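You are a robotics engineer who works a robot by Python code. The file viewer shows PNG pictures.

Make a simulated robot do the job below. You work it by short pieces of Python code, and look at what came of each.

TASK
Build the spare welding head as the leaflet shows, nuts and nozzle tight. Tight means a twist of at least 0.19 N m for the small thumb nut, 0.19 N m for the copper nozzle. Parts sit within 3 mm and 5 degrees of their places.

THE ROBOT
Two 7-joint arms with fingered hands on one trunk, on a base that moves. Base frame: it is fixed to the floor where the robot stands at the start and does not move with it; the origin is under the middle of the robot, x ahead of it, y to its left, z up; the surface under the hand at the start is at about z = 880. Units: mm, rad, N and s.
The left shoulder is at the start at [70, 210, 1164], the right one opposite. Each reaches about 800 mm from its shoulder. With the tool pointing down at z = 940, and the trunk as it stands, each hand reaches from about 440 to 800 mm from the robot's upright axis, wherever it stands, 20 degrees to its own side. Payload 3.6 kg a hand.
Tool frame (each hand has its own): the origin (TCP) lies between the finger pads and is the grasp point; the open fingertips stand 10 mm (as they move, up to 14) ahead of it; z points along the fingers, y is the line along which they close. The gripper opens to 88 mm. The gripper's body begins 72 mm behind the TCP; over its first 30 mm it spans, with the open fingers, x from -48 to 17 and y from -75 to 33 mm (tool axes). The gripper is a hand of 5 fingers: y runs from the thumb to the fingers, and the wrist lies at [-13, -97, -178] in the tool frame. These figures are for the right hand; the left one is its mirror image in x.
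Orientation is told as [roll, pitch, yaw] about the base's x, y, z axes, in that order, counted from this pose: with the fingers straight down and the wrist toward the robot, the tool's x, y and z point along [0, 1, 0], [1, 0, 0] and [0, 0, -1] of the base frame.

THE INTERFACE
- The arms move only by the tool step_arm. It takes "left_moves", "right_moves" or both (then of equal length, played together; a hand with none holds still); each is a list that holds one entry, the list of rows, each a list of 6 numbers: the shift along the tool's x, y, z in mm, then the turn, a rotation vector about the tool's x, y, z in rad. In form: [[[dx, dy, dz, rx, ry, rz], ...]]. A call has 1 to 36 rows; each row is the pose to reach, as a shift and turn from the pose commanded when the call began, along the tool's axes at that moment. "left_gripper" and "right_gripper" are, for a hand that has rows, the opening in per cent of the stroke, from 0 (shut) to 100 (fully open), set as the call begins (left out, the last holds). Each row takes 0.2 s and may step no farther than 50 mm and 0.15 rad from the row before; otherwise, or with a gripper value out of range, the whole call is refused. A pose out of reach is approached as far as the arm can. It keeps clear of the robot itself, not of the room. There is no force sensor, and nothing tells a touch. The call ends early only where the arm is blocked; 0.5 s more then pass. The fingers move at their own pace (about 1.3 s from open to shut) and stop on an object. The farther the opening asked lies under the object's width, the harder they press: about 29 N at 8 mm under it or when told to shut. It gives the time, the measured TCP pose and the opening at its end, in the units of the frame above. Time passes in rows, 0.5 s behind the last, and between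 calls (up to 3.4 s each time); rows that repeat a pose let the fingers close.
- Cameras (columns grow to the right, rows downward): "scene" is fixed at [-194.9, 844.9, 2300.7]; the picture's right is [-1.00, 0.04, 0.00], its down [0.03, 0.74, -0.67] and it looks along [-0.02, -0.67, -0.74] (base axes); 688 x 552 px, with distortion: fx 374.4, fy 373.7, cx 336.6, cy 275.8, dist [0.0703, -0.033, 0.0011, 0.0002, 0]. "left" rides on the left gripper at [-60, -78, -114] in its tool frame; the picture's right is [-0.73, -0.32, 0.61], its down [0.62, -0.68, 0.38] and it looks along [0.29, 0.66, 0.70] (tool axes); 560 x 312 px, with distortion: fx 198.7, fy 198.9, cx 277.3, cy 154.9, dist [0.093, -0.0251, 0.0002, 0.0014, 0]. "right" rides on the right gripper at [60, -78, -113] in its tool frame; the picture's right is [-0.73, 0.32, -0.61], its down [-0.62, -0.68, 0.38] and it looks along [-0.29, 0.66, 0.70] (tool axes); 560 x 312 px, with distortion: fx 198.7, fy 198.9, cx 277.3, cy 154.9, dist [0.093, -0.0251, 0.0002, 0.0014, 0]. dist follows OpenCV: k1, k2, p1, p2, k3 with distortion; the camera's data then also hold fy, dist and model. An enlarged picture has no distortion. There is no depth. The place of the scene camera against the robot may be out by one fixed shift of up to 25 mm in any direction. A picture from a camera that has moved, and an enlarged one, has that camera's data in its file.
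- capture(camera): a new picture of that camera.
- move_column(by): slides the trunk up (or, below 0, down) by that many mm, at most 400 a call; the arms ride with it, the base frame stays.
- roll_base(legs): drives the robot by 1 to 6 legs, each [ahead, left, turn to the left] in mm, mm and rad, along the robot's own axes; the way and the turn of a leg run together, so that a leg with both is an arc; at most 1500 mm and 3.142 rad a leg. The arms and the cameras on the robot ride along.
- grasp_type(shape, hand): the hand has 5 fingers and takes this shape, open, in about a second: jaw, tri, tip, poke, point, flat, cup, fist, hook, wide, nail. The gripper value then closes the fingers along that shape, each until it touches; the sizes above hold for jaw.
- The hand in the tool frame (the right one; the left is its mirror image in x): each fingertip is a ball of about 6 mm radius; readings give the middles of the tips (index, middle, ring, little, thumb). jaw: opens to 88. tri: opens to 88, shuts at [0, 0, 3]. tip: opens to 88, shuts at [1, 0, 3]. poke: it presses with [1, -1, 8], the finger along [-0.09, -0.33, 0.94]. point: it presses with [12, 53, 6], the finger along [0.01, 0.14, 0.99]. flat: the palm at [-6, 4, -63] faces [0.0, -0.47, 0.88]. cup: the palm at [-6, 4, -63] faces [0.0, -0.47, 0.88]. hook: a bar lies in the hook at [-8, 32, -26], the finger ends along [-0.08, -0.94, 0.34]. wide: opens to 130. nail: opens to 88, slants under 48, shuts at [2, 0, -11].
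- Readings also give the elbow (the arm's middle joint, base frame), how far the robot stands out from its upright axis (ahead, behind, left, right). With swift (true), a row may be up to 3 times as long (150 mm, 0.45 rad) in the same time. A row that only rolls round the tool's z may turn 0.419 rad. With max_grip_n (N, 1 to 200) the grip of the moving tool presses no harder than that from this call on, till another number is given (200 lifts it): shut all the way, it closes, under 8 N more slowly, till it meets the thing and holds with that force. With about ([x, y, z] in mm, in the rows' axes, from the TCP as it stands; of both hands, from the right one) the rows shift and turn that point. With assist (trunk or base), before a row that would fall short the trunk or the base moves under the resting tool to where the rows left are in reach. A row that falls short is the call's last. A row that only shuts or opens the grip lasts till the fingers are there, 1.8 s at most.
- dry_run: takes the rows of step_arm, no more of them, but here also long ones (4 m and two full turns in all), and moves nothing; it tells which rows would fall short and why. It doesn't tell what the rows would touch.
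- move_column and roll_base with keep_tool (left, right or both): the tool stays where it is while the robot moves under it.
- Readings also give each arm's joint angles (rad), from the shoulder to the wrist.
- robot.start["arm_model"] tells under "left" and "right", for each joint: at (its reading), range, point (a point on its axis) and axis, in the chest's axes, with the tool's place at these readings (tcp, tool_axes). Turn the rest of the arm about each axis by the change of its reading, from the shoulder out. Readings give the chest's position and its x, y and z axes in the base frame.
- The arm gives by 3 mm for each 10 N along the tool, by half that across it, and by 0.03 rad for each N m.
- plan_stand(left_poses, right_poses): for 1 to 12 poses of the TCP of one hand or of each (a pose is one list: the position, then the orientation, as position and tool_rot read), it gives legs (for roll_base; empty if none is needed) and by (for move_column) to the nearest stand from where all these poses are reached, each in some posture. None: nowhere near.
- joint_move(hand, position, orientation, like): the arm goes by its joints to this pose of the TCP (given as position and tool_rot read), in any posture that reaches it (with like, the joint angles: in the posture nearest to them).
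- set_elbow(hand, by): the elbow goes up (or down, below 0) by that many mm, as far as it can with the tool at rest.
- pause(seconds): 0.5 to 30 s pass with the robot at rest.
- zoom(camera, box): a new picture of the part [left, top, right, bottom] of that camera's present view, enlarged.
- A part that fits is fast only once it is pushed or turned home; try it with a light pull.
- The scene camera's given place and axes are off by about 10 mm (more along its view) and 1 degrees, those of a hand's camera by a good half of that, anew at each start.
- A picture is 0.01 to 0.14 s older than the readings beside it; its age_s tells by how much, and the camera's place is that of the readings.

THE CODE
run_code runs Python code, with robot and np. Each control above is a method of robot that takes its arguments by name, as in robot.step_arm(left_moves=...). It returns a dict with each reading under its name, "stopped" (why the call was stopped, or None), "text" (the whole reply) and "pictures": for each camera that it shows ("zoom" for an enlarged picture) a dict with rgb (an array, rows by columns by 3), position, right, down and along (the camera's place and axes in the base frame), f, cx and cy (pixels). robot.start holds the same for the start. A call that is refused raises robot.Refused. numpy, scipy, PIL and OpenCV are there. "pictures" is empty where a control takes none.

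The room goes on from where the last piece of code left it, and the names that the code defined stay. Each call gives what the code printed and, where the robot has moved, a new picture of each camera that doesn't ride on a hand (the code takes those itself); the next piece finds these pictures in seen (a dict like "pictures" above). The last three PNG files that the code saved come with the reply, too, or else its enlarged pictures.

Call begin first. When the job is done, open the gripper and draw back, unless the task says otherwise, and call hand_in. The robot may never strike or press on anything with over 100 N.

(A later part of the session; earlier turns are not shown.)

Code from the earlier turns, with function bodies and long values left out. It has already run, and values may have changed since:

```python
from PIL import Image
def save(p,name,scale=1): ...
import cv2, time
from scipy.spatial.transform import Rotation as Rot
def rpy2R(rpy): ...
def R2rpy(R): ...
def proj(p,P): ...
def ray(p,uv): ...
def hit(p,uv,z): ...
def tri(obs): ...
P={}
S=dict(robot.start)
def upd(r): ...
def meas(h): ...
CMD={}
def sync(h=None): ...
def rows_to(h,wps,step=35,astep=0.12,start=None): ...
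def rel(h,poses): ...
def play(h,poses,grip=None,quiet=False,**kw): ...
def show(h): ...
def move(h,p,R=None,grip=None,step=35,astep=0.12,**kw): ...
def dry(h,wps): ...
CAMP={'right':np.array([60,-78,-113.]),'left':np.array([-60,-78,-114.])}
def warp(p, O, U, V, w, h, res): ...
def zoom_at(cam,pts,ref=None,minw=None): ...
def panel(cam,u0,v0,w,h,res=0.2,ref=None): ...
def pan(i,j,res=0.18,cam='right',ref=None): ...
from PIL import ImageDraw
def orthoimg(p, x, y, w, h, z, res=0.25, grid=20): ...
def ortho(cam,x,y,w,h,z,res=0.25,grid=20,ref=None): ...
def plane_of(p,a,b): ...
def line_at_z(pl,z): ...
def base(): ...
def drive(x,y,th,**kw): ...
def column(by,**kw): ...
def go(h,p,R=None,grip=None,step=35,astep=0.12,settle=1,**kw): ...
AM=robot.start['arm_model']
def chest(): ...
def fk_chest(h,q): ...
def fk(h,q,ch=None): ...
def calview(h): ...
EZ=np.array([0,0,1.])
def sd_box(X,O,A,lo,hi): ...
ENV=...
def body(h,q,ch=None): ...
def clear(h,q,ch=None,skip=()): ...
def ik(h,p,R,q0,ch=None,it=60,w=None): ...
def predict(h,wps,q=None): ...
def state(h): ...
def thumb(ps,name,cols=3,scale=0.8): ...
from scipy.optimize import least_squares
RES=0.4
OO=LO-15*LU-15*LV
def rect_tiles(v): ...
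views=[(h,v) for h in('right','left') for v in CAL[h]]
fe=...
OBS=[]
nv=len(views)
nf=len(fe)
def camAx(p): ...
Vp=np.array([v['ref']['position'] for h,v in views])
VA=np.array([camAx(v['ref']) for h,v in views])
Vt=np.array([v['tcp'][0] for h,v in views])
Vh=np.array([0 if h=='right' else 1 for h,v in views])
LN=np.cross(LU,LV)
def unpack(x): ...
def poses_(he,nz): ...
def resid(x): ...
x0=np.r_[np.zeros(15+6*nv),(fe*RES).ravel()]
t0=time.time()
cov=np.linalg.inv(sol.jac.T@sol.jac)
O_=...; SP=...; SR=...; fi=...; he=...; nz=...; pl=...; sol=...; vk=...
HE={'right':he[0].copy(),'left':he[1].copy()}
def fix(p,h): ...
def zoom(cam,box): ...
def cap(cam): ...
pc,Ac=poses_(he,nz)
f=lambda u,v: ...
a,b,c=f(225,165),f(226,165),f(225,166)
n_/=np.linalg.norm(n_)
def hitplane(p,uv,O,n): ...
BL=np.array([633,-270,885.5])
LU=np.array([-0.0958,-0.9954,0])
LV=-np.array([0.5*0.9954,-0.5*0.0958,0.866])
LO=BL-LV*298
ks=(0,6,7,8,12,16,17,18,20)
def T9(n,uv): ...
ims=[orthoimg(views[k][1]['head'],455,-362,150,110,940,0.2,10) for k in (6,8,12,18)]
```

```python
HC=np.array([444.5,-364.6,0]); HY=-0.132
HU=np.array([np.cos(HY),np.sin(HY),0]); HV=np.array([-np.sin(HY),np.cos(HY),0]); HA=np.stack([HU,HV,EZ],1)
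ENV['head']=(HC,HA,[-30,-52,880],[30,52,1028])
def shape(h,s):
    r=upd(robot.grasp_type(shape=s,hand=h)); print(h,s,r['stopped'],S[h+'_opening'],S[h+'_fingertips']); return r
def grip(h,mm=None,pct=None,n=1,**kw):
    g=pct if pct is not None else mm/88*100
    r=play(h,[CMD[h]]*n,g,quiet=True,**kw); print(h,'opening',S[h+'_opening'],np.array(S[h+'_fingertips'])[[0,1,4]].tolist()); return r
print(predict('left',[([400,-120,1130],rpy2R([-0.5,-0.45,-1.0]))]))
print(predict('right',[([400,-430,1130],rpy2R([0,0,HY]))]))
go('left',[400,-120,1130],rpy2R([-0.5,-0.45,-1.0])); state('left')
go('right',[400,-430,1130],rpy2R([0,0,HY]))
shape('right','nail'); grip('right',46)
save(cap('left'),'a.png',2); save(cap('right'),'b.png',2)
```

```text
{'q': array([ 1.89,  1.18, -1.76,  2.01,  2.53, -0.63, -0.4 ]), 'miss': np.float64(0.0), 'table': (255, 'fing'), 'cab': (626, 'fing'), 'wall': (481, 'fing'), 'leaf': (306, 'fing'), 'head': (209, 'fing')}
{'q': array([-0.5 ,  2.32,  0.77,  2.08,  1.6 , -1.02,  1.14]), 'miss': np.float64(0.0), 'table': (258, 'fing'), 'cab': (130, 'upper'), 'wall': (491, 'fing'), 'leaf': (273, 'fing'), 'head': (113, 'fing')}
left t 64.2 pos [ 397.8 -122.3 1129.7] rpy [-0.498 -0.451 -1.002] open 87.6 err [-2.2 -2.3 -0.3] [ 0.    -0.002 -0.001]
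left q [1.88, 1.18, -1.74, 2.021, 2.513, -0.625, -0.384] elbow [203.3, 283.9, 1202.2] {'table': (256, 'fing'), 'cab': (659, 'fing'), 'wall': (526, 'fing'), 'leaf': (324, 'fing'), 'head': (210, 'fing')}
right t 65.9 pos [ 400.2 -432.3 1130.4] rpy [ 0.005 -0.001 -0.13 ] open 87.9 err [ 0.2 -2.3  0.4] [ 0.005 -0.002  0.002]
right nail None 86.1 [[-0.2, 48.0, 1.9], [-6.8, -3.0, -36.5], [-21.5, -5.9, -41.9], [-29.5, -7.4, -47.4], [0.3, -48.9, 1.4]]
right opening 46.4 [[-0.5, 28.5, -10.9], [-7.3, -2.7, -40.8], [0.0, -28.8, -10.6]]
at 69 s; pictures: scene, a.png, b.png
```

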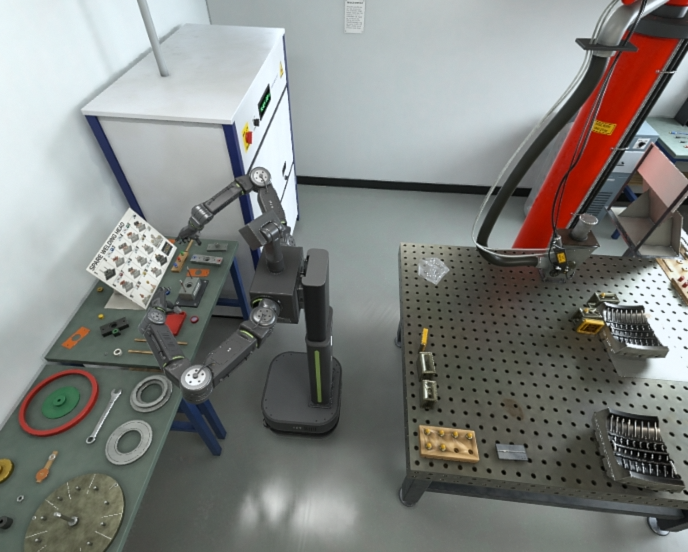

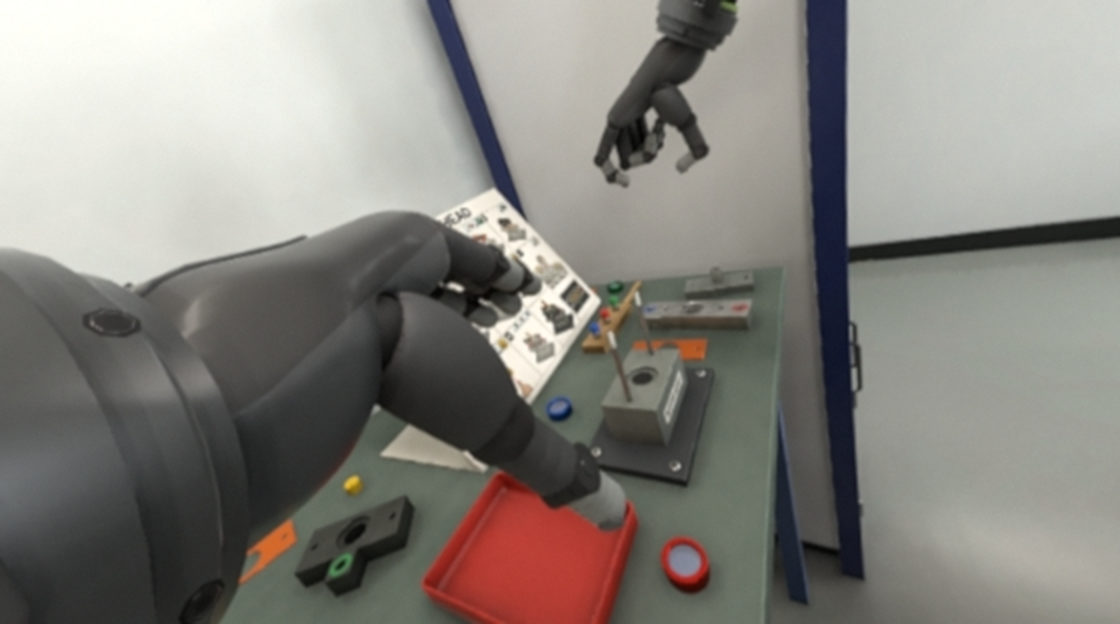

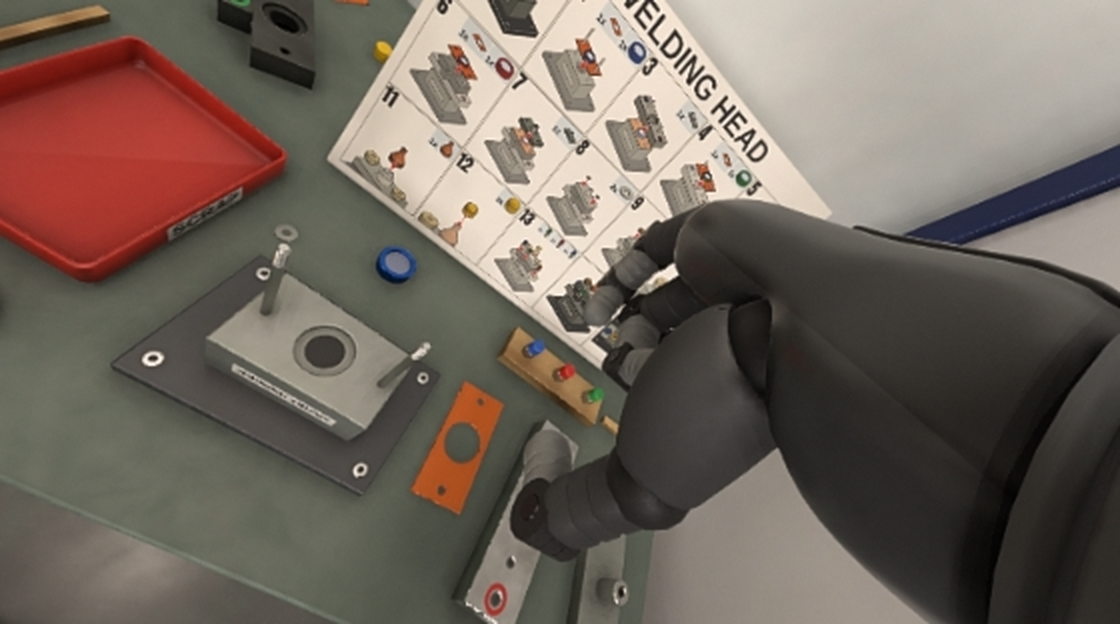

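```python
def sideimg(p,O,U,V,u0,u1,v0,v1,res=0.25,grid=10):
    # U to the right, V downward; labels in mm from O
    im=Image.fromarray(warp(p,np.array(O)+U*u0+V*v0,U,V,u1-u0,v1-v0,res)); d=ImageDraw.Draw(im)
    for a in np.arange(np.ceil(u0/grid)*grid,u1,grid):
        u=(a-u0)/res; d.line([(u,0),(u,8)],fill=(255,0,0)); d.text((u+2,8),'%d'%a,fill=(255,0,0))
    for a in np.arange(np.ceil(v0/grid)*grid,v1,grid):
        v=(a-v0)/res; d.line([(0,v),(8,v)],fill=(255,0,0)); d.text((10,v-5),'%d'%a,fill=(255,0,0))
    return im
def side(cam,O,U,V,u0,u1,v0,v1,res=0.25,grid=10,ref=None):
    O=np.array(O,float); p=zoom_at(cam,[O+U*a+V*b for a in(u0,u1) for b in(v0,v1)],ref)
    return sideimg(p,O,U,V,u0,u1,v0,v1,res,grid),p
def handview():
    p,R=meas('right'); im,pp=side('left',p,-R[:,1],R[:,2],-65,65,-110,20,0.27)
    d=ImageDraw.Draw(im)
    for t in np.array(S['right_fingertips'])[[0,4]]:
        u,v=(-t[1]+65)/0.27,(t[2]+110)/0.27; r=6/0.27; d.ellipse([u-r,v-r,u+r,v+r],outline=(0,255,0))
    return im
ims=[handview()]
grip('right',16); ims.append(handview())
grip('right',0); ims.append(handview())
for s_ in('tip','tri','jaw'):
    shape('right',s_); grip('right',32); print(S['right_fingertips']); ims.append(handview())
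Image.fromarray(np.vstack([np.hstack(ims[:3]),np.hstack(ims[3:])])).save('a.png')
```

```text
right opening 14.4 [[3.3, 11.0, -11.6], [-6.9, -2.1, -41.2], [2.3, -13.1, -12.0]]
right opening 0.1 [[3.6, 1.8, -11.0], [-7.2, -2.5, -42.3], [2.4, -5.0, -11.5]]
right tip None 80.0 [[1.3, 47.1, 2.3], [-6.4, -2.8, -40.0], [-21.0, -5.9, -47.9], [-30.1, -6.7, -53.7], [1.1, -47.4, 2.0]]
right opening 30.2 [[-0.3, 22.1, 3.3], [-6.4, -2.8, -40.0], [0.1, -23.3, 3.0]]
[[-0.3, 22.1, 3.3], [-6.4, -2.8, -40.0], [-21.4, -6.4, -45.8], [-31.4, -7.3, -51.2], [0.1, -23.3, 3.0]]
right tri None 78.7 [[5.9, 48.4, 1.5], [-8.7, 45.5, 3.2], [-21.4, -6.4, -45.8], [-31.4, -7.3, -51.2], [0.1, -49.8, 1.0]]
right opening 32.5 [[8.0, 21.8, 3.2], [-6.8, 22.3, 1.7], [0.6, -23.3, 2.3]]
[[8.0, 21.8, 3.2], [-6.8, 22.3, 1.7], [-21.4, -6.4, -45.8], [-30.3, -6.6, -52.2], [0.6, -23.3, 2.3]]
right jaw None 82.2 [[4.4, 46.8, 3.2], [-9.2, 49.0, 3.0], [-23.1, 43.7, 2.3], [-36.7, 42.0, -12.2], [-0.4, -49.1, 2.7]]
right opening 30.4 [[5.2, 22.0, 4.1], [-8.7, 21.9, 3.0], [-0.1, -21.3, 2.5]]
[[5.2, 22.0, 4.1], [-8.7, 21.9, 3.0], [-22.8, 22.8, 0.4], [-36.8, 25.6, -10.2], [-0.1, -21.3, 2.5]]
at 80 s; pictures: scene, a.png
```

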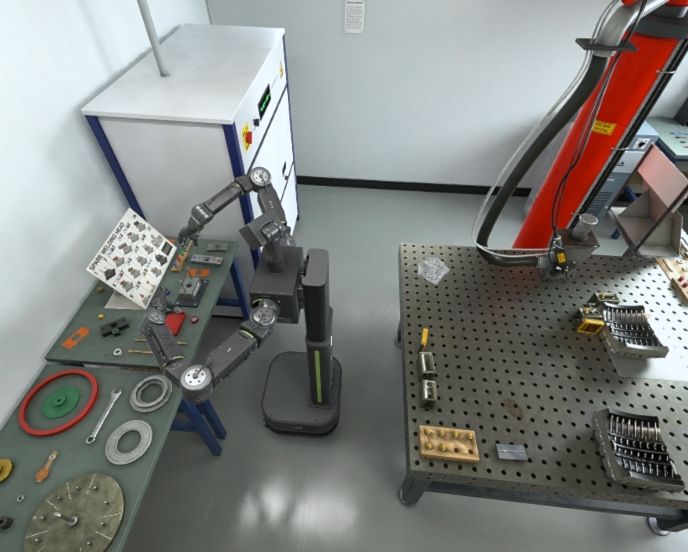

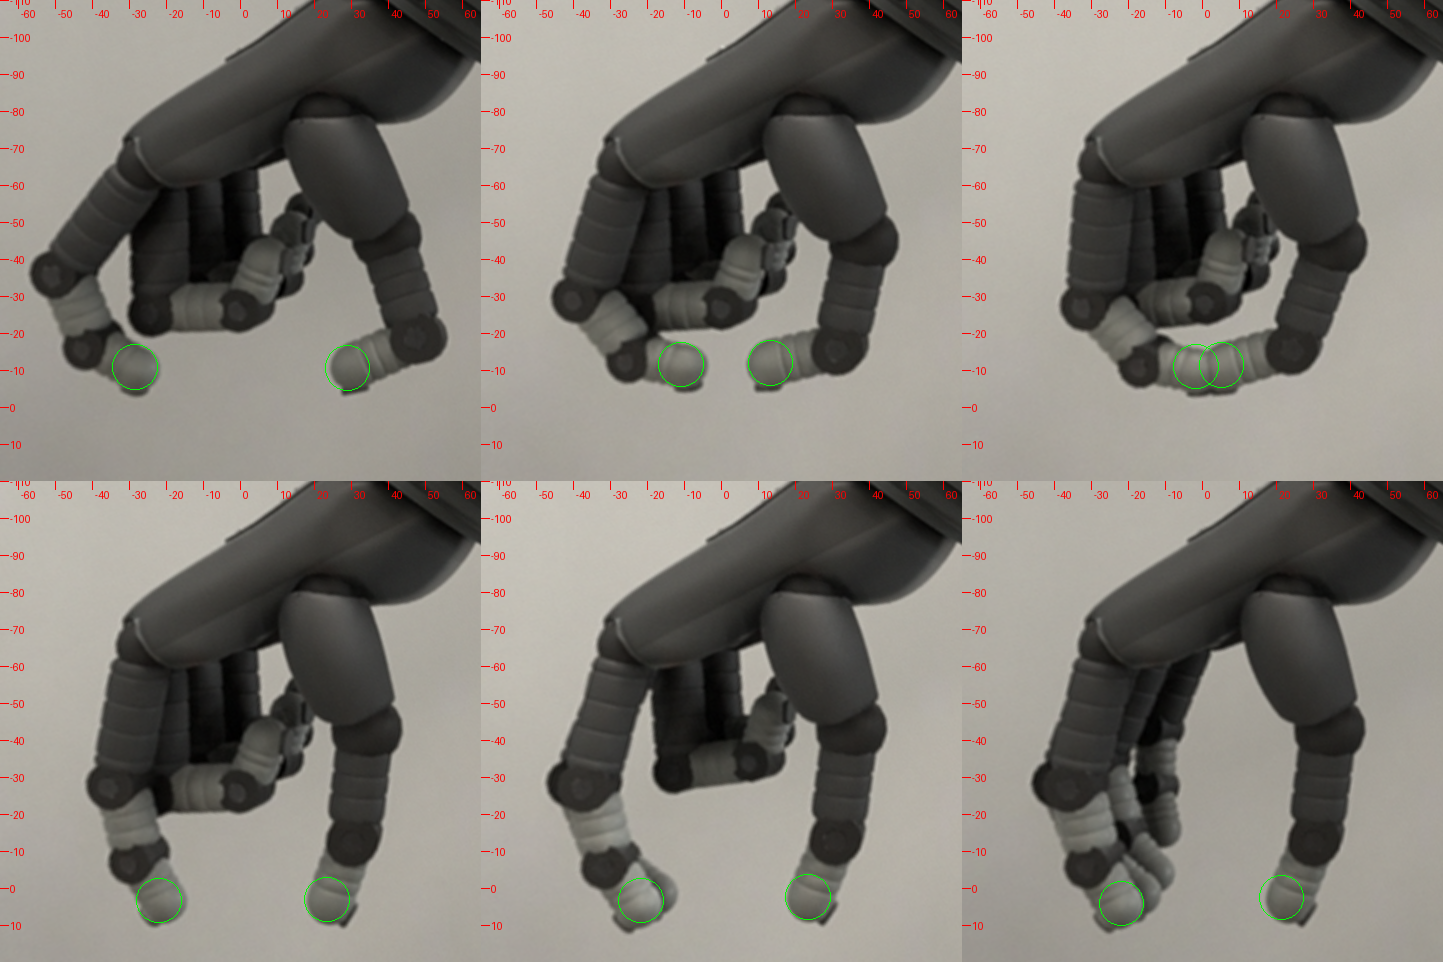

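```python
for h in('left','right'):
    p=cap(h); t,R=meas(h); CAMP[h]=R.T@(p['position']-t); print(h,CAMP[h])
def Ry_(yaw,roll=0,pitch=0): return rpy2R([roll,pitch,yaw])
def campose(h,X,R): return np.array(X,float)-R@CAMP[h]
def safe(h,wps,lim=25,skip=()):
    pr=predict(h,wps); bad={k:v for k,v in pr.items() if isinstance(v,tuple) and v[0]<lim and k not in skip}
    if bad or pr['miss']>2: print('NOT SAFE',pr); return False
    return True
def gos(h,p,R=None,lim=25,skip=(),**kw):
    if not safe(h,[(p,R)],lim,skip): raise RuntimeError('unsafe')
    r=go(h,p,R,**kw)
    if r['stopped']: raise RuntimeError('stopped')
    return r
shape('right','nail')
R=Ry_(0.2); gos('right',campose('right',[410,-520,1200],R),R); state('right')
ref=cap('right')
a,P['g1a']=ortho('right',448,-505,80,130,880.5,0.16,10,ref)
b,P['b1a']=ortho('right',415,-585,90,190,900,0.16*190/130,10,ref)
Image.fromarray(np.hstack([np.array(a)[:810],np.array(b)[:810]])).save('a.png')
```

```text
left [ -65.153  -87.203 -115.654]
right [  57.744  -74.913 -108.218]
right nail None 78.1 [[-0.3, 48.9, 3.0], [-6.8, -4.2, -35.6], [-21.7, -5.9, -43.7], [-30.9, -7.5, -47.9], [0.5, -48.9, 2.2]]
right t 82.4 pos [ 492.8 -566.1 1093.9] rpy [0.    0.001 0.2  ] open 77.5 err [-2.1 -4.4  2.1] [-0.     0.001 -0.   ]
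right q [-0.838, 2.203, 0.826, 1.491, 1.944, -0.848, 0.07] elbow [108.9, -643.2, 1285.3] {'table': (223, 'fing'), 'cab': (94, 'upper'), 'wall': (382, 'fing'), 'leaf': (163, 'fing'), 'head': (159, 'fing')}
at 83 s; pictures: scene, a.png
```

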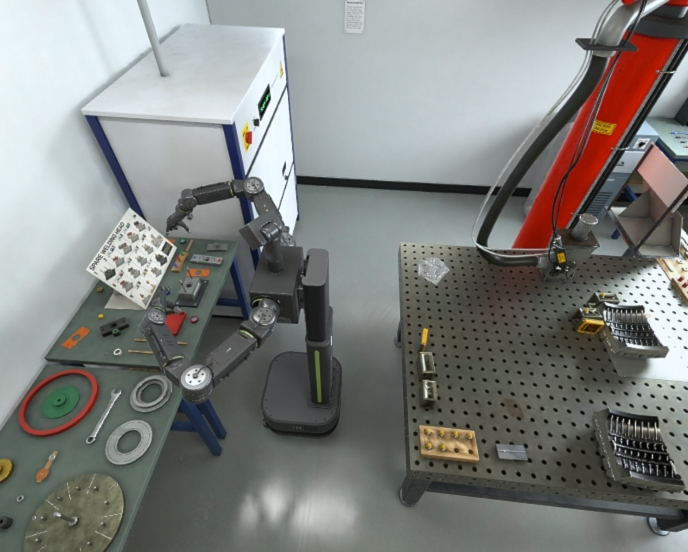

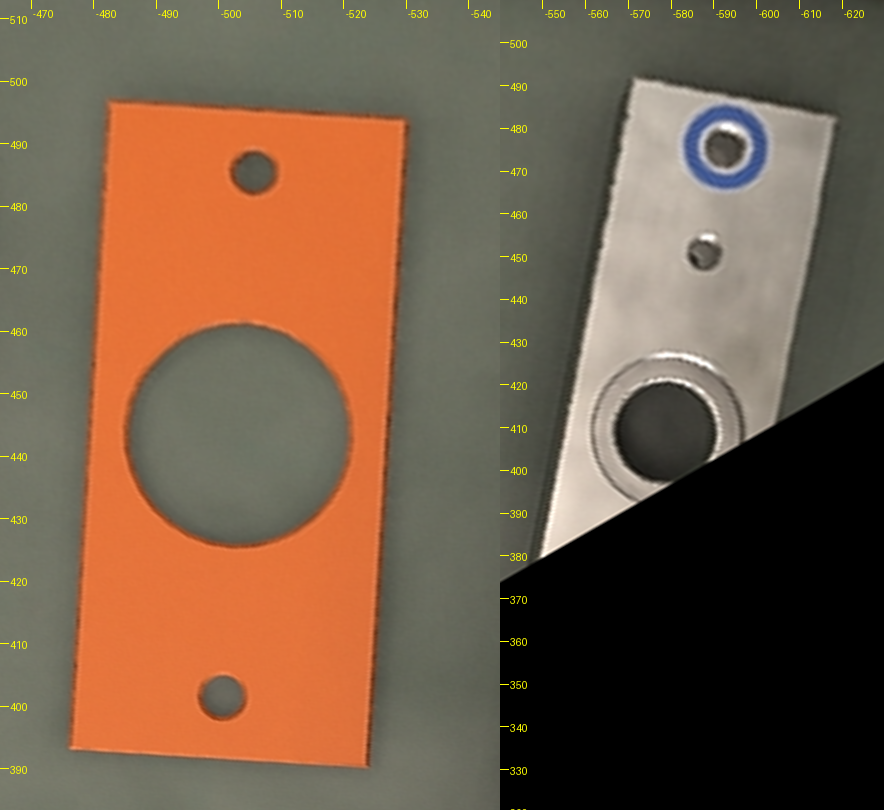

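```python
gos('right',[400,-430,1130],Ry_(HY))
def tipview(u=45):
    p,R=meas('right'); im,pp=side('left',p,-R[:,1],R[:,2],-u,u,-25,15,0.125,5)
    d=ImageDraw.Draw(im)
    for t in np.array(S['right_fingertips'])[[0,4]]:
        a,v=(-t[1]+u)/0.125,(t[2]+25)/0.125; r=6/0.125; d.ellipse([a-r,v-r,a+r,v+r],outline=(0,255,0))
    return np.array(im)
ims=[]
for o in (64,58,54,50,46,42):
    grip('right',o,n=3); ims.append(tipview())
Image.fromarray(np.vstack([np.hstack(ims[i:i+2]) for i in(0,2,4)])).save('a.png')
```

```text
right t 86.8 pos [ 400.3 -432.9 1129.8] rpy [ 0.002  0.001 -0.136] open 77.5 err [ 0.3 -2.9 -0.2] [ 0.002  0.001 -0.004]
right opening 63.8 [[0.2, 38.3, -2.0], [-7.8, -2.7, -39.6], [-1.1, -39.3, -1.9]]
right opening 58.2 [[-0.2, 34.1, -5.3], [-8.0, -2.9, -40.5], [1.0, -34.5, -4.8]]
right opening 55.0 [[0.0, 31.8, -6.4], [-8.4, -2.8, -39.3], [-0.1, -33.3, -8.5]]
right opening 50.4 [[-0.3, 30.2, -9.5], [-8.4, -2.8, -39.3], [-0.4, -31.6, -10.2]]
right opening 43.4 [[-0.1, 27.0, -9.9], [-7.5, -3.5, -40.1], [0.5, -28.7, -10.1]]
right opening 41.9 [[0.2, 26.4, -9.6], [-7.5, -3.5, -40.1], [0.3, -26.9, -11.0]]
at 94 s; pictures: scene, a.png
```

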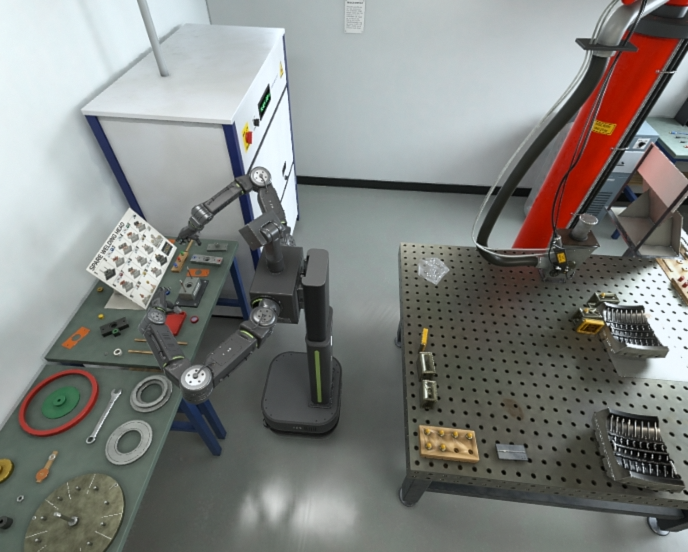

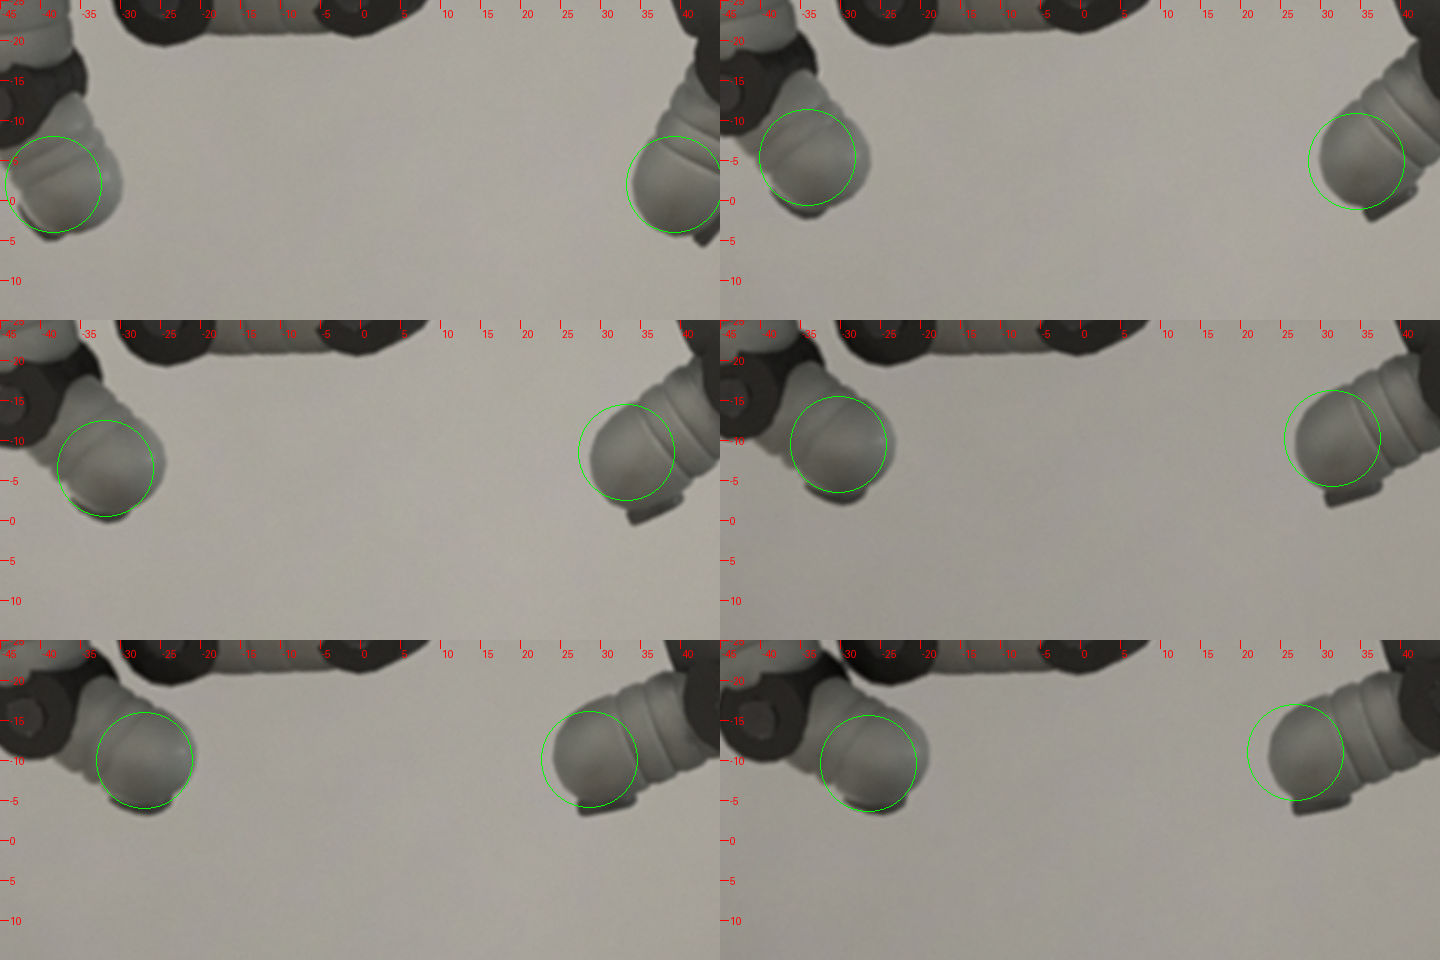

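```python
def fine(h,p,R,tol=0.8,n=2,**kw):
    p=np.array(p,float); go(h,p,R,quiet=True,**kw)
    for i in range(n):
        m,M=meas(h); er=np.linalg.norm(Rot.from_matrix(M@R.T).as_rotvec())
        if np.linalg.norm(m-p)<tol and er<0.005: break
        CMD[h]=(m,M if er>0.005 else R); go(h,p,R,quiet=True)
    m,M=meas(h); print(h,'at',m,'off',(m-p).round(1),Rot.from_matrix(M@R.T).as_rotvec().round(3),'open',S[h+'_opening'])
def ovl(p,segs,scale=2,col=(0,255,0),circ=()):
    im=Image.fromarray(np.asarray(p['rgb']).astype(np.uint8)).resize((p['rgb'].shape[1]*scale,p['rgb'].shape[0]*scale),Image.LANCZOS); d=ImageDraw.Draw(im)
    for s_ in segs:
        uv=(proj(p,s_)+0.5)*scale-0.5; d.line([tuple(a) for a in uv],fill=col)
    return im
def circle(c,r,n=40): 
    a=np.linspace(0,2*np.pi,n+1); return np.array(c,float)+r*np.c_[np.cos(a),np.sin(a),0*a]
grip('right',49,n=2)
Rg=Ry_(1.510); pg=np.array([428.5,-500.6,877.])
print(predict('right',[([430,-500,1080],Ry_(0.7)),(pg+[0,0,120],Rg),(pg,Rg)]))
print(dry('right',[([430,-500,1080],Ry_(0.7)),(pg+[0,0,120],Rg),(pg,Rg)]))
```

```text
right opening 48.4 [[-0.2, 31.1, -10.6], [-7.5, -3.5, -40.1], [0.3, -31.7, -11.6]]
{'q': array([-1.15,  2.39,  0.52,  1.43,  2.86, -0.88, -1.8 ]), 'miss': np.float64(18.8), 'table': (17, 'fing'), 'cab': (78, 'upper'), 'wall': (445, 'fore'), 'leaf': (150, 'fing'), 'head': (26, 'fing')}
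right hand would fall short: row 8 (row 8: joint 1, 5 at its end (1 is at the shoulder); short by 30.0 mm and 0.0 rad; another posture of the arm reaches the last pose; with assist the robot looks for a place from which the rows are in reach)
right fingertips at the last pose, as now bent (base frame): [[431.0, -472.0, 887.0], [436.0, -507.0, 917.0], [449.0, -510.0, 924.0], [459.0, -512.0, 929.0], [427.0, -534.0, 888.0]]
at 95 s; pictures: scene
```

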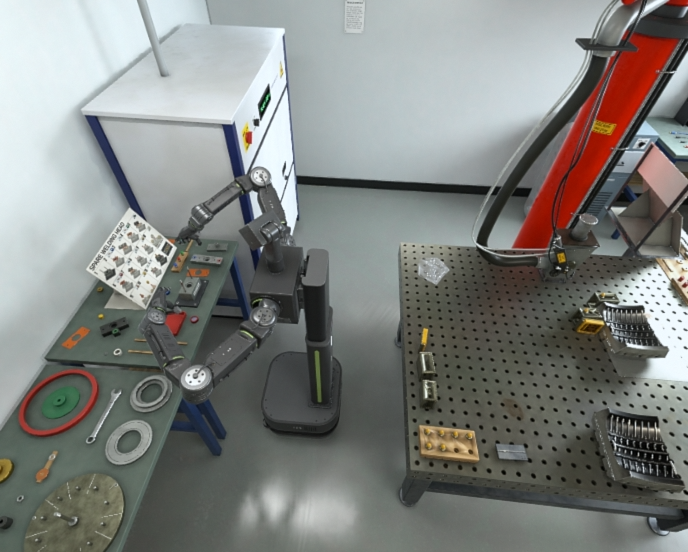

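```python
LIM=np.array(AM['right']['range'])
def _rod(a,t):
    K=np.array([[0,-a[2],a[1]],[a[2],0,-a[0]],[-a[1],a[0],0]]); return np.eye(3)+np.sin(t)*K+(1-np.cos(t))*K@K
_AM={h:(np.array([np.array(a)/np.linalg.norm(a) for a in AM[h]['axis']]),np.array(AM[h]['point']),np.array(AM[h]['at']),np.array(AM[h]['tcp']),(lambda u,s,v:u@v)(*np.linalg.svd(np.array(AM[h]['tool_axes']).T))) for h in AM}
def fk_chest(h,q):
    ax,pt,at,tc,ta=_AM[h]; R=np.eye(3); t=np.zeros(3); pts=np.empty((7,3)); axs=np.empty((7,3))
    for i in range(7):
        pts[i]=R@pt[i]+t; axs[i]=R@ax[i]; Ri=_rod(ax[i],q[i]-at[i]); t=R@(pt[i]-Ri@pt[i])+t; R=R@Ri
    return R@tc+t,R@ta,pts,axs
def mkchest(x,y,th,z): return np.array([x,y,z],float),Rot.from_euler('z',th).as_matrix()
def margin(q): return float(np.minimum(q-LIM[:,0],LIM[:,1]-q).min())
rng=np.random.default_rng(0)
def sols(h,p,R,ch=None,n=40):
    out=[]
    for i in range(n):
        q,ep,er=ik(h,np.array(p,float),R,rng.uniform(LIM[:,0]*0.8,LIM[:,1]*0.8),ch,it=40)
        if ep<0.5 and er<0.003: out.append(q)
    return out
def listsols(h,p,R,ch=None,n=40,top=8,skip=('table',)):
    ss=sorted(sols(h,p,R,ch,n),key=lambda q:-margin(q))
    for q in ss[:top]:
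        c=clear(h,q,ch,skip); print('  ',q.round(2),'m %.2f'%margin(q),'elbow',fk(h,q,ch)[2][3].round(),{k:v for k,v in c.items() if v[0]<100})
    return ss
t0=time.time()
print('pick'); listsols('right',pg,Rg)
print('place'); listsols('right',[446,-350,945],Ry_(HY))
print(time.time()-t0)
```

```text
pick
   [ 1.87  0.73 -2.53  1.29 -0.26  0.97  1.3 ] m 0.03 elbow [ 189. -608. 1213.] {'head': (27, 'fing')}
   [ 1.07  0.88 -1.12  1.29 -1.25  1.38  1.77] m 0.03 elbow [ 145. -631. 1073.] {'cab': (90, 'upper'), 'head': (27, 'fing')}
   [ 1.86 -0.06  2.51  1.29  1.28  1.4   0.52] m 0.01 elbow [ 279. -423. 1230.] {'head': (27, 'fing')}
   [ 1.88 -0.03  2.56  1.29 -1.92 -1.36 -2.61] m 0.00 elbow [ 276. -431. 1235.] {'head': (27, 'fing')}
   [ 1.86 -0.07  2.49  1.29 -1.85 -1.41 -2.63] m 0.00 elbow [ 279. -421. 1228.] {'head': (27, 'fing')}
   [ 1.03  0.87 -1.04  1.29 -1.29  1.41  1.78] m 0.00 elbow [ 144. -629. 1066.] {'cab': (93, 'upper'), 'head': (27, 'fing')}
   [ 1.03  0.87 -1.04  1.29  1.85 -1.41 -1.36] m 0.00 elbow [ 144. -629. 1066.] {'cab': (93, 'upper'), 'head': (27, 'fing')}
   [ 1.03  0.87 -1.04  1.29 -1.29  1.41  1.78] m 0.00 elbow [ 144. -629. 1066.] {'cab': (93, 'upper'), 'head': (27, 'fing')}
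place
   [ 1.95  0.61 -2.17  2.   -2.15  1.02 -1.52] m 0.39 elbow [ 209. -575. 1248.] {'head': (-58, 'fing')}
   [ 1.88  0.65 -2.08  2.   -2.17  1.08 -1.56] m 0.33 elbow [ 208. -583. 1230.] {'head': (-58, 'fing')}
   [ 2.03  0.57 -2.27  2.    1.01 -0.96  1.68] m 0.30 elbow [ 210. -564. 1268.] {'head': (-58, 'fing')}
   [ 1.84  0.67 -2.03  2.    0.95 -1.12  1.55] m 0.30 elbow [ 207. -587. 1220.] {'head': (-58, 'fing')}
   [ 2.08  0.53 -2.34  2.   -2.12  0.9  -1.42] m 0.23 elbow [ 211. -554. 1282.] {'head': (-58, 'fing')}
   [ 2.12  0.49 -2.39  2.    1.03 -0.85  1.76] m 0.17 elbow [ 211. -544. 1293.] {'head': (-58, 'fing')}
   [ 1.63  0.72 -1.77  2.    0.89 -1.26  1.44] m 0.15 elbow [ 203. -599. 1173.] {'head': (-58, 'fing')}
   [ 2.16  0.45 -2.44  2.   -2.11  0.81 -1.35] m 0.12 elbow [ 212. -535. 1304.] {'head': (-58, 'fing')}
0.9102098941802979
at 95 s; pictures: none, as the robot has not moved
```

```python
MID=LIM.mean(1); HR=(LIM[:,1]-LIM[:,0])/2
def ikn(h,p,R,q0,ch=None,it=25,gain=0.15):
    q=np.array(q0,float); ch=ch or chest()
    for k in range(it):
        pp,RR,pts,axs=fk(h,q,ch)
        J=np.vstack([np.cross(axs,pp-pts).T/300,axs.T]); nvec=np.linalg.svd(J)[2][-1]
        m=np.minimum(q-LIM[:,0],LIM[:,1]-q); g=-np.sign(q-MID)*np.exp(-m/0.15)
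        st=np.clip(nvec@g*gain,-0.05,0.05)
        q,ep,er=ik(h,p,R,np.clip(q+nvec*st,LIM[:,0],LIM[:,1]),ch,it=8)
        if abs(st)<0.002: break
    return ik(h,p,R,q,ch,it=20)
def yawrange(h,p,q0,yaw0,ch):
    res=[]; q0,ep,er=ikn(h,np.array(p,float),Ry_(yaw0),q0,ch)
    if ep>1 or er>0.01: return None
    mc=1e9
    for sg in(-1,1):
        q=q0.copy(); y=yaw0
        while abs(y-yaw0)<4:
            q2,ep,er=ikn(h,np.array(p,float),Ry_(y+sg*0.15),q,ch,it=6)
            if ep>1 or er>0.01 or margin(q2)<0.03: break
            y+=sg*0.15; q=q2; mc=min(mc,clear(h,q,ch)['cab'][0])
        res.append(round(y,2))
    return res,mc,q0.round(2)
seeds={'A-':[0,2.1,0.4,1.8,2,-1,0.5],'B-':[2.0,0.6,-2.2,2,1,-1,1.6],'B+':[2.0,0.6,-2.2,2,-2.1,1,-1.5],'A+':[0,2.1,0.4,1.8,-1.1,1,-2.6]}
t0=time.time()
for b in [(-60,-170,-0.12,1164),(-60,-170,-0.12,1300),(20,-170,-0.12,1300),(20,-170,-0.12,1400),(80,-170,-0.12,1400)]:
    print(b)
    for n,sd in seeds.items():
        print('   ',n,yawrange('right',[430,-500,880],sd,0.3,mkchest(*b)),yawrange('right',[445,-365,1020],sd,0.3,mkchest(*b)))
print(time.time()-t0)
```

```text
(-60, -170, -0.12, 1164)
    A- ([-0.9, 0.45], 83, array([-1.02,  2.26,  0.43,  1.86,  1.1 , -0.26,  0.88])) ([-0.3, 1.65], 109, array([-0.73,  2.57,  0.58,  1.99,  1.49, -0.47,  0.96]))
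    B- ([-1.65, 1.8], 71, array([ 1.78,  1.11, -2.18,  1.86,  1.18, -0.54,  0.55])) ([-1.35, 1.8], 93, array([ 2.1 ,  0.81, -2.12,  1.99,  1.35, -0.81,  0.88]))
    B+ ([-1.65, 0.45], 71, array([ 1.79,  1.11, -2.2 ,  1.86, -1.96,  0.54, -2.58])) ([-1.35, 0.6], 96, array([ 2.1 ,  0.81, -2.12,  1.99, -1.79,  0.81, -2.27]))
    A+ ([-0.9, 0.45], 83, array([-1.02,  2.26,  0.43,  1.86, -2.04,  0.26, -2.26])) ([-0.3, 0.6], 116, array([-0.73,  2.57,  0.58,  1.99, -1.65,  0.47, -2.18]))
(-60, -170, -0.12, 1300)
    A- None ([0.3, 0.3], 1000000000.0, array([-1.15,  2.53,  0.66,  1.93,  0.8 , -0.5 ,  1.43]))
    B- ([-2.1, 0.45], 80, array([ 1.49,  0.9 , -2.3 ,  1.59,  0.61, -0.25,  1.12])) ([-1.65, 2.1], 103, array([ 1.77,  0.77, -2.17,  1.93,  0.89, -0.69,  1.14]))
    B+ ([-2.1, 0.45], 80, array([ 1.44,  0.93, -2.22,  1.59, -2.45,  0.28, -2.15])) ([-1.65, 0.75], 107, array([ 1.77,  0.77, -2.17,  1.93, -2.26,  0.68, -2.  ]))
    A+ None ([0.3, 0.3], 1000000000.0, array([-1.15,  2.54,  0.66,  1.93, -2.34,  0.5 , -1.71]))
(20, -170, -0.12, 1300)
    A- None ([0.0, 0.9], 118, array([-1.13,  2.37,  0.64,  2.25,  0.58, -0.69,  1.57]))
    B- ([-1.8, 0.6], 47, array([ 1.42,  1.14, -2.24,  1.88,  0.32, -0.38,  1.23])) ([-1.65, 2.7], 76, array([ 1.77,  0.93, -2.19,  2.25,  0.68, -0.83,  1.3 ]))
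    B+ ([0.0, 0.6], 46, array([ 1.18,  1.19, -1.94,  1.88, -2.65,  0.42, -2.17])) ([-1.95, 0.9], 75, array([ 1.76,  0.94, -2.18,  2.25, -2.46,  0.84, -1.85]))
    A+ None ([0.0, 0.9], 116, array([-1.12,  2.37,  0.64,  2.25, -2.56,  0.69, -1.57]))
(20, -170, -0.12, 1400)
    A- None None
    B- ([-1.2, 2.55], 79, array([ 1.1 ,  0.95, -2.13,  1.55, -0.21, -0.29,  1.74])) ([-1.35, 3.15], 97, array([ 1.48,  0.85, -2.2 ,  2.06,  0.35, -0.76,  1.46]))
    B+ ([0.15, 1.05], 75, array([ 0.56,  1.  , -1.36,  1.55, -2.64,  0.34, -2.47])) ([-2.25, 0.9], 86, array([ 1.35,  0.9 , -2.03,  2.06, -2.75,  0.8 , -1.81]))
    A+ None None
(80, -170, -0.12, 1400)
    A- ([-1.65, 3.6], 59, array([ 0.03,  1.01, -0.79,  1.72,  0.51, -0.42,  0.41])) None
    B- ([-1.05, 4.35], 62, array([ 1.04,  1.07, -2.15,  1.72, -0.39, -0.38,  1.84])) ([-0.15, 4.35], 77, array([ 1.41,  0.96, -2.2 ,  2.25,  0.2 , -0.88,  1.51]))
    B+ ([0.15, 1.05], 57, array([ 0.08,  1.04, -0.87,  1.72, -2.67,  0.41, -2.65])) ([0.3, 1.05], 61, array([ 0.87,  1.06, -1.58,  2.25, -2.84,  0.96, -2.02]))
    A+ ([0.15, 1.05], 57, array([ 0.02,  1.01, -0.78,  1.72, -2.62,  0.43, -2.74])) None
3.062849998474121
at 95 s; pictures: none, as the robot has not moved
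```

```python
def jpath(h,q1,n=25):
    q0=np.array(S[h+'_joint angles']); worst={}; T=[]
    for t in np.linspace(0,1,n):
        q=q0+(q1-q0)*t; T.append(fk(h,q)[0])
        for k,v in clear(h,q).items():
            if k not in worst or v[0]<worst[k][0]: worst[k]=v
    T=np.array(T); return worst,T.min(0).round(),T.max(0).round()
def jmove(h,p,R,like):
    r=upd(robot.joint_move(hand=h,position=[float(v) for v in p],orientation=[float(v) for v in R2rpy(R)],like=[float(v) for v in like]))
    print(r['stopped']); CMD[h]=(np.array(p,float),R) if not r['stopped'] else meas(h); show(h); state(h); return r
pB=np.array([380,-480,1160.]); RB=Ry_(0.3)
qB,ep,er=ikn('right',pB,RB,seeds['B-']); print(qB,ep,er,jpath('right',qB))
```

```text
[ 2.494  1.149 -2.096  1.964  1.803 -1.137  0.36 ] 0.020486195640735408 5.509773649572835e-05 ({'table': (237, 'fing'), 'cab': (73, 'fore'), 'wall': (494, 'fing'), 'leaf': (276, 'fing'), 'head': (114, 'fing')}, array([ 318., -630., 1118.]), array([ 397., -429., 1173.]))
at 95 s; pictures: none, as the robot has not moved
```

```python
jmove('right',pB,RB,qB)
w=[([430,-500,1090],Ry_(0.9)),(pg+[0,0,150],Rg),(pg,Rg)]
print(predict('right',w)); print(dry('right',w))
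```

```text
None
right t 99.3 pos [ 379.5 -480.  1160.9] rpy [0.004 0.004 0.302] open 48.4 err [-0.5  0.   0.9] [0.003 0.005 0.002]
right q [2.386, 1.173, -1.953, 1.974, 1.772, -1.194, 0.38] elbow [51.0, -669.7, 1262.2] {'table': (290, 'fing'), 'cab': (107, 'upper'), 'wall': (506, 'fing'), 'leaf': (302, 'fing'), 'head': (155, 'fing')}
{'q': array([ 1.54,  0.9 , -1.89,  1.28,  2.34, -1.12, -1.54]), 'miss': np.float64(0.0), 'table': (5, 'fing'), 'cab': (75, 'upper'), 'wall': (445, 'fore'), 'leaf': (137, 'fing'), 'head': (27, 'fing')}
every row is in reach
right fingertips at the last pose, as now bent (base frame): [[430.0, -470.0, 887.0], [435.0, -504.0, 917.0], [449.0, -508.0, 924.0], [459.0, -509.0, 929.0], [427.0, -532.0, 888.0]]
at 99 s; pictures: scene
```

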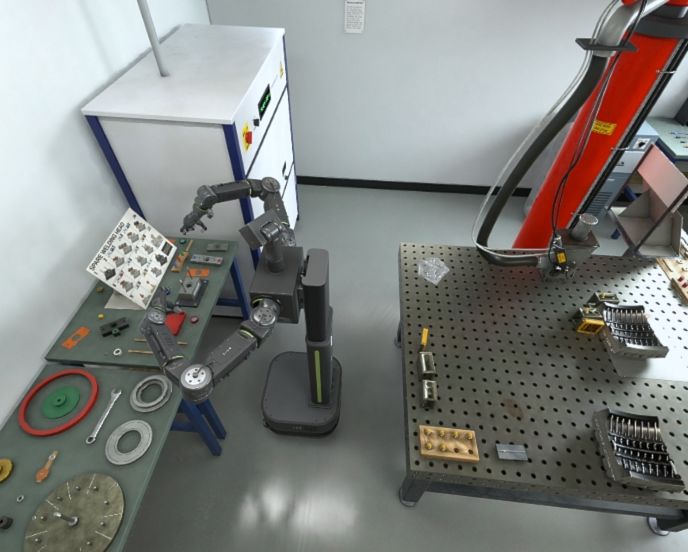

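```python
play('right',rows_to('right',[([430,-500,1090],Ry_(0.9)),(pg+[0,0,150],Rg)])); state('right')
fine('right',pg+[0,0,35],Rg); state('right')
def tips(h):
    p,R=meas(h); return p+np.array(S[h+'_fingertips'])@R.T
print(tips('right')[[0,4]])
ref=cap('right'); z=zoom_at('right',[pg+[a,b,c] for a in(-50,70) for b in(-60,50) for c in(0,40)],ref)
nails=[np.array([pg+[a,b,3] for a in(-4,4)]) for b in(-28,28)]
ovl(z,nails+[circle([443.5,-503.3,880.5],18)]).save('a.png')
save(ref,'b.png',2)
```

```text
right t 102.2 pos [ 427.9 -500.7 1027.5] rpy [ 0.001 -0.002  1.511] open 48.4 err [-0.6 -0.1  0.5] [0.002 0.001 0.001]
right q [1.845, 0.956, -1.855, 1.375, 2.361, -1.354, -1.325] elbow [142.1, -643.5, 1209.1] {'table': (158, 'fing'), 'cab': (77, 'upper'), 'wall': (448, 'fore'), 'leaf': (206, 'fing'), 'head': (39, 'fing')}
right at [ 429.  -501.1  911.5] off [ 0.5 -0.5 -0.5] [ 0.002  0.001 -0.001] open 48.4
right q [1.578, 0.939, -1.841, 1.342, 2.306, -1.171, -1.468] elbow [153.3, -645.9, 1164.6] {'table': (42, 'fing'), 'cab': (77, 'upper'), 'wall': (447, 'fore'), 'leaf': (149, 'fing'), 'head': (26, 'fing')}
[[ 431.13  -470.094  922.162]
 [ 426.753 -532.745  923.037]]
at 105 s; pictures: scene, a.png, b.png
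```

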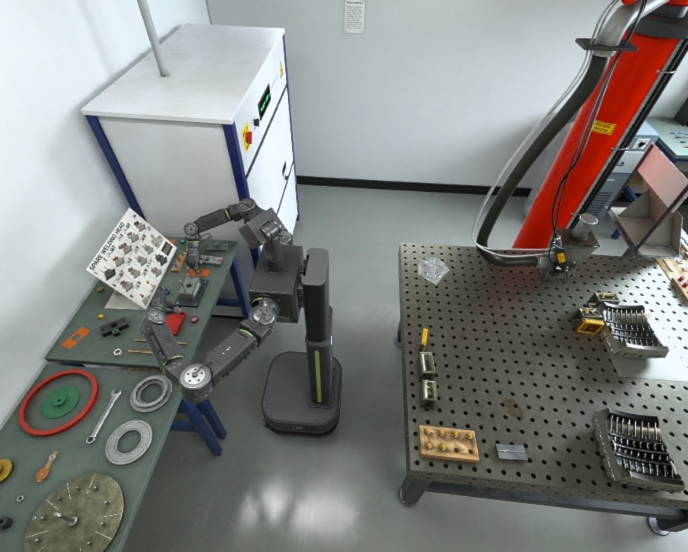

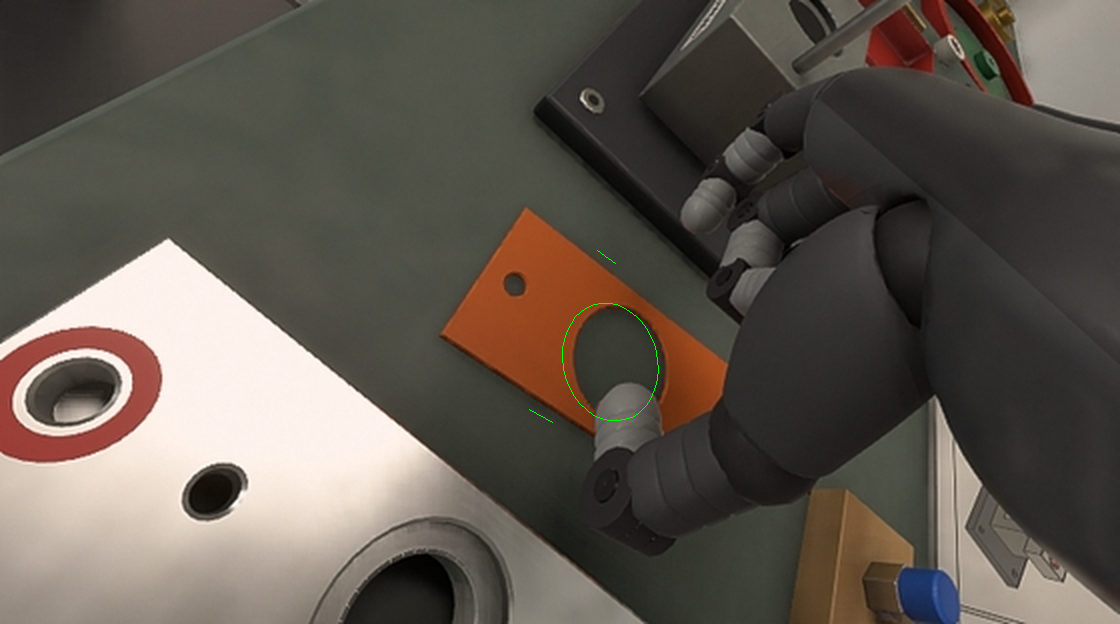

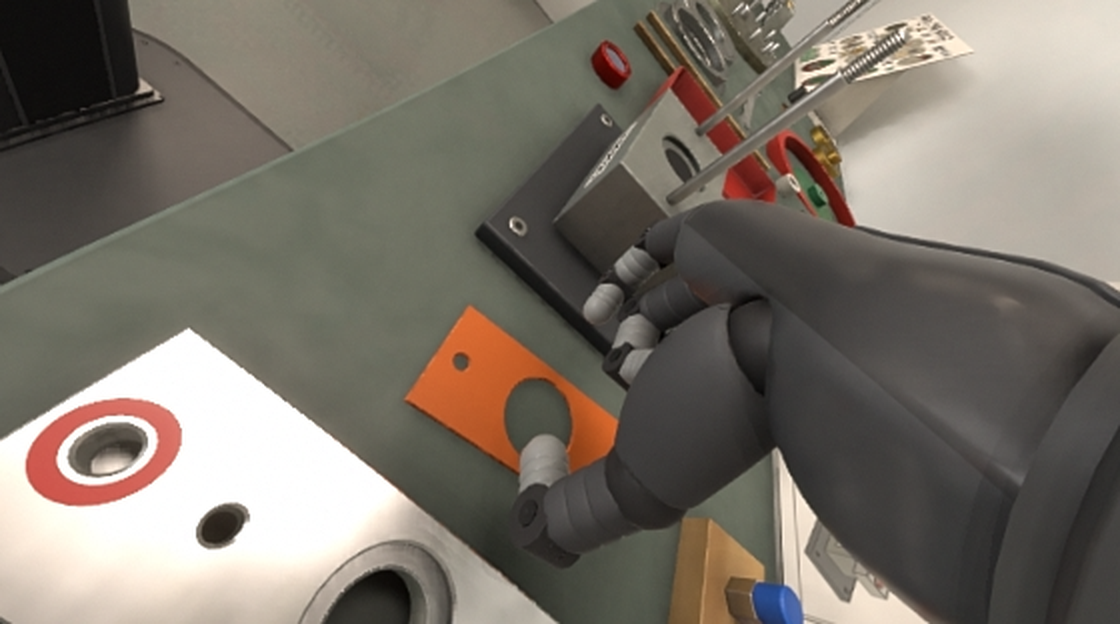

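```python
P['g1b']=z
def U2(uv,s=2): return ((uv[0]+0.5)/s-0.5,(uv[1]+0.5)/s-0.5)
def back(p,X): return (p,proj(p,X)[0])
print('hole',tri([(z,U2((514,284))),back(P['g1a'],[401.5,-500.6,880.5])]))
print('corner',tri([(z,U2((526,208))),back(P['g1a'],[393.4,-476.2,880.5])]))
print('corner',tri([(z,U2((441,334))),back(P['g1a'],[390.4,-524,880.5])]))
a=orthoimg(z,425,-520,110,110,880.5,0.16,10); b=orthoimg(z,385,-560,110,110,903,0.16,10)
Image.fromarray(np.hstack([a,b])).save('a.png')
print(z['position'],P['g1a']['position'],z['age_s'])
```

```text
hole (array([ 402.445, -501.444,  884.886]), [0.99, 0.99])
corner (array([ 394.645, -477.241,  884.151]), [1.17, 1.17])
corner (array([ 391.574, -524.531,  886.747]), [0.97, 0.97])
[ 368.307 -573.734 1022.33 ] [ 409.075 -523.999 1201.929] 0.035
at 105 s; pictures: a.png
```

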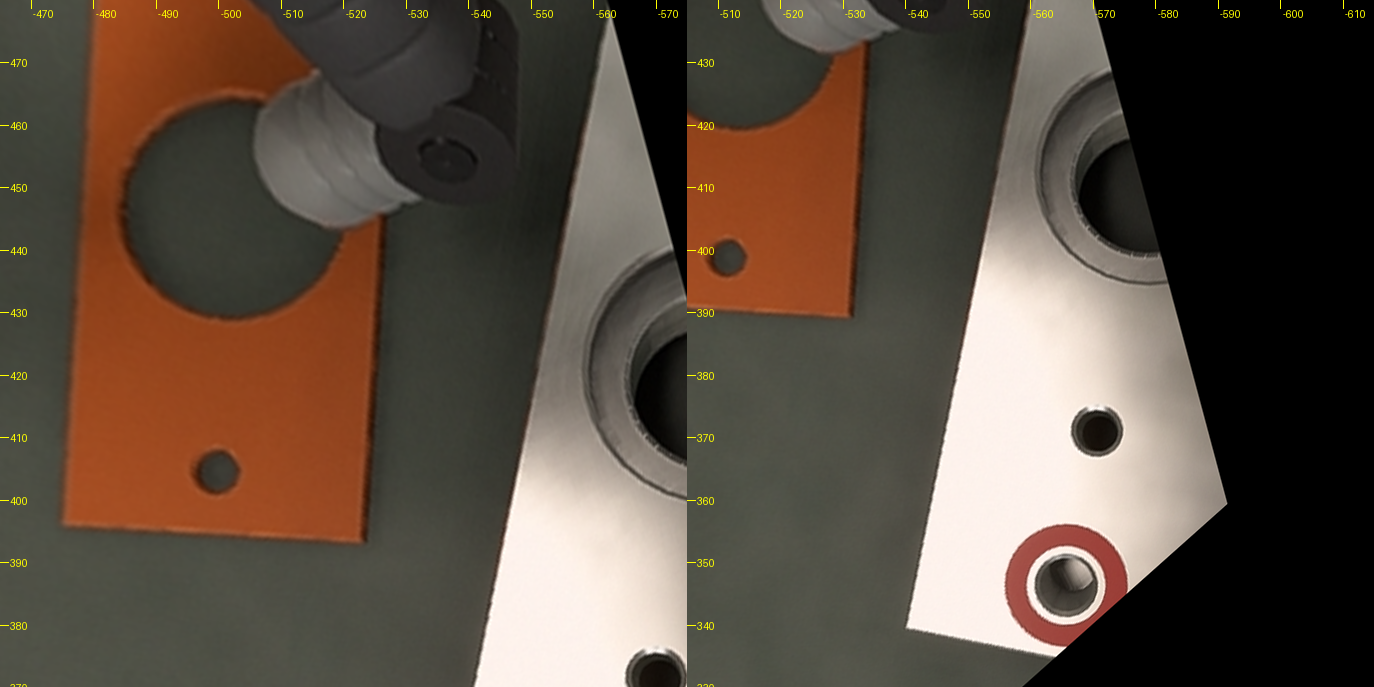

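```python
def ballovl(h,p,scale=2,idx=(0,4),im=None):
    im=im or ovl(p,[],scale); d=ImageDraw.Draw(im)
    for X in tips(h)[list(idx)]:
        v=X-p['position']; D=np.linalg.norm(v); v/=D; a=np.cross(v,EZ); a/=np.linalg.norm(a); b=np.cross(v,a)
        t=np.linspace(0,2*np.pi,30); uv=(proj(p,X+6*(np.outer(np.cos(t),a)+np.outer(np.sin(t),b)))+0.5)*scale-0.5
        d.line([tuple(x) for x in uv],fill=(0,255,0))
    return im
T_=tips('right'); ims=[np.array(ballovl('right',zoom_at('right',[T_[i]],ref),1)) for i in(0,4)]
Image.fromarray(np.hstack(ims)).save('a.png')
zs=zoom_at('right',[[400,-430,890]],ref)
ims=[orthoimg(zs,400,-432,30,30,890,0.1,5)]+[orthoimg(views[k][1]['head'],400,-432,30,30,890,0.1,5) for k in(0,6,7,8,12,16,18,20,11)]
Image.fromarray(np.vstack([np.hstack(ims[:5]),np.hstack(ims[5:])])).save('b.png')
```

```text
at 105 s; pictures: a.png, b.png
```

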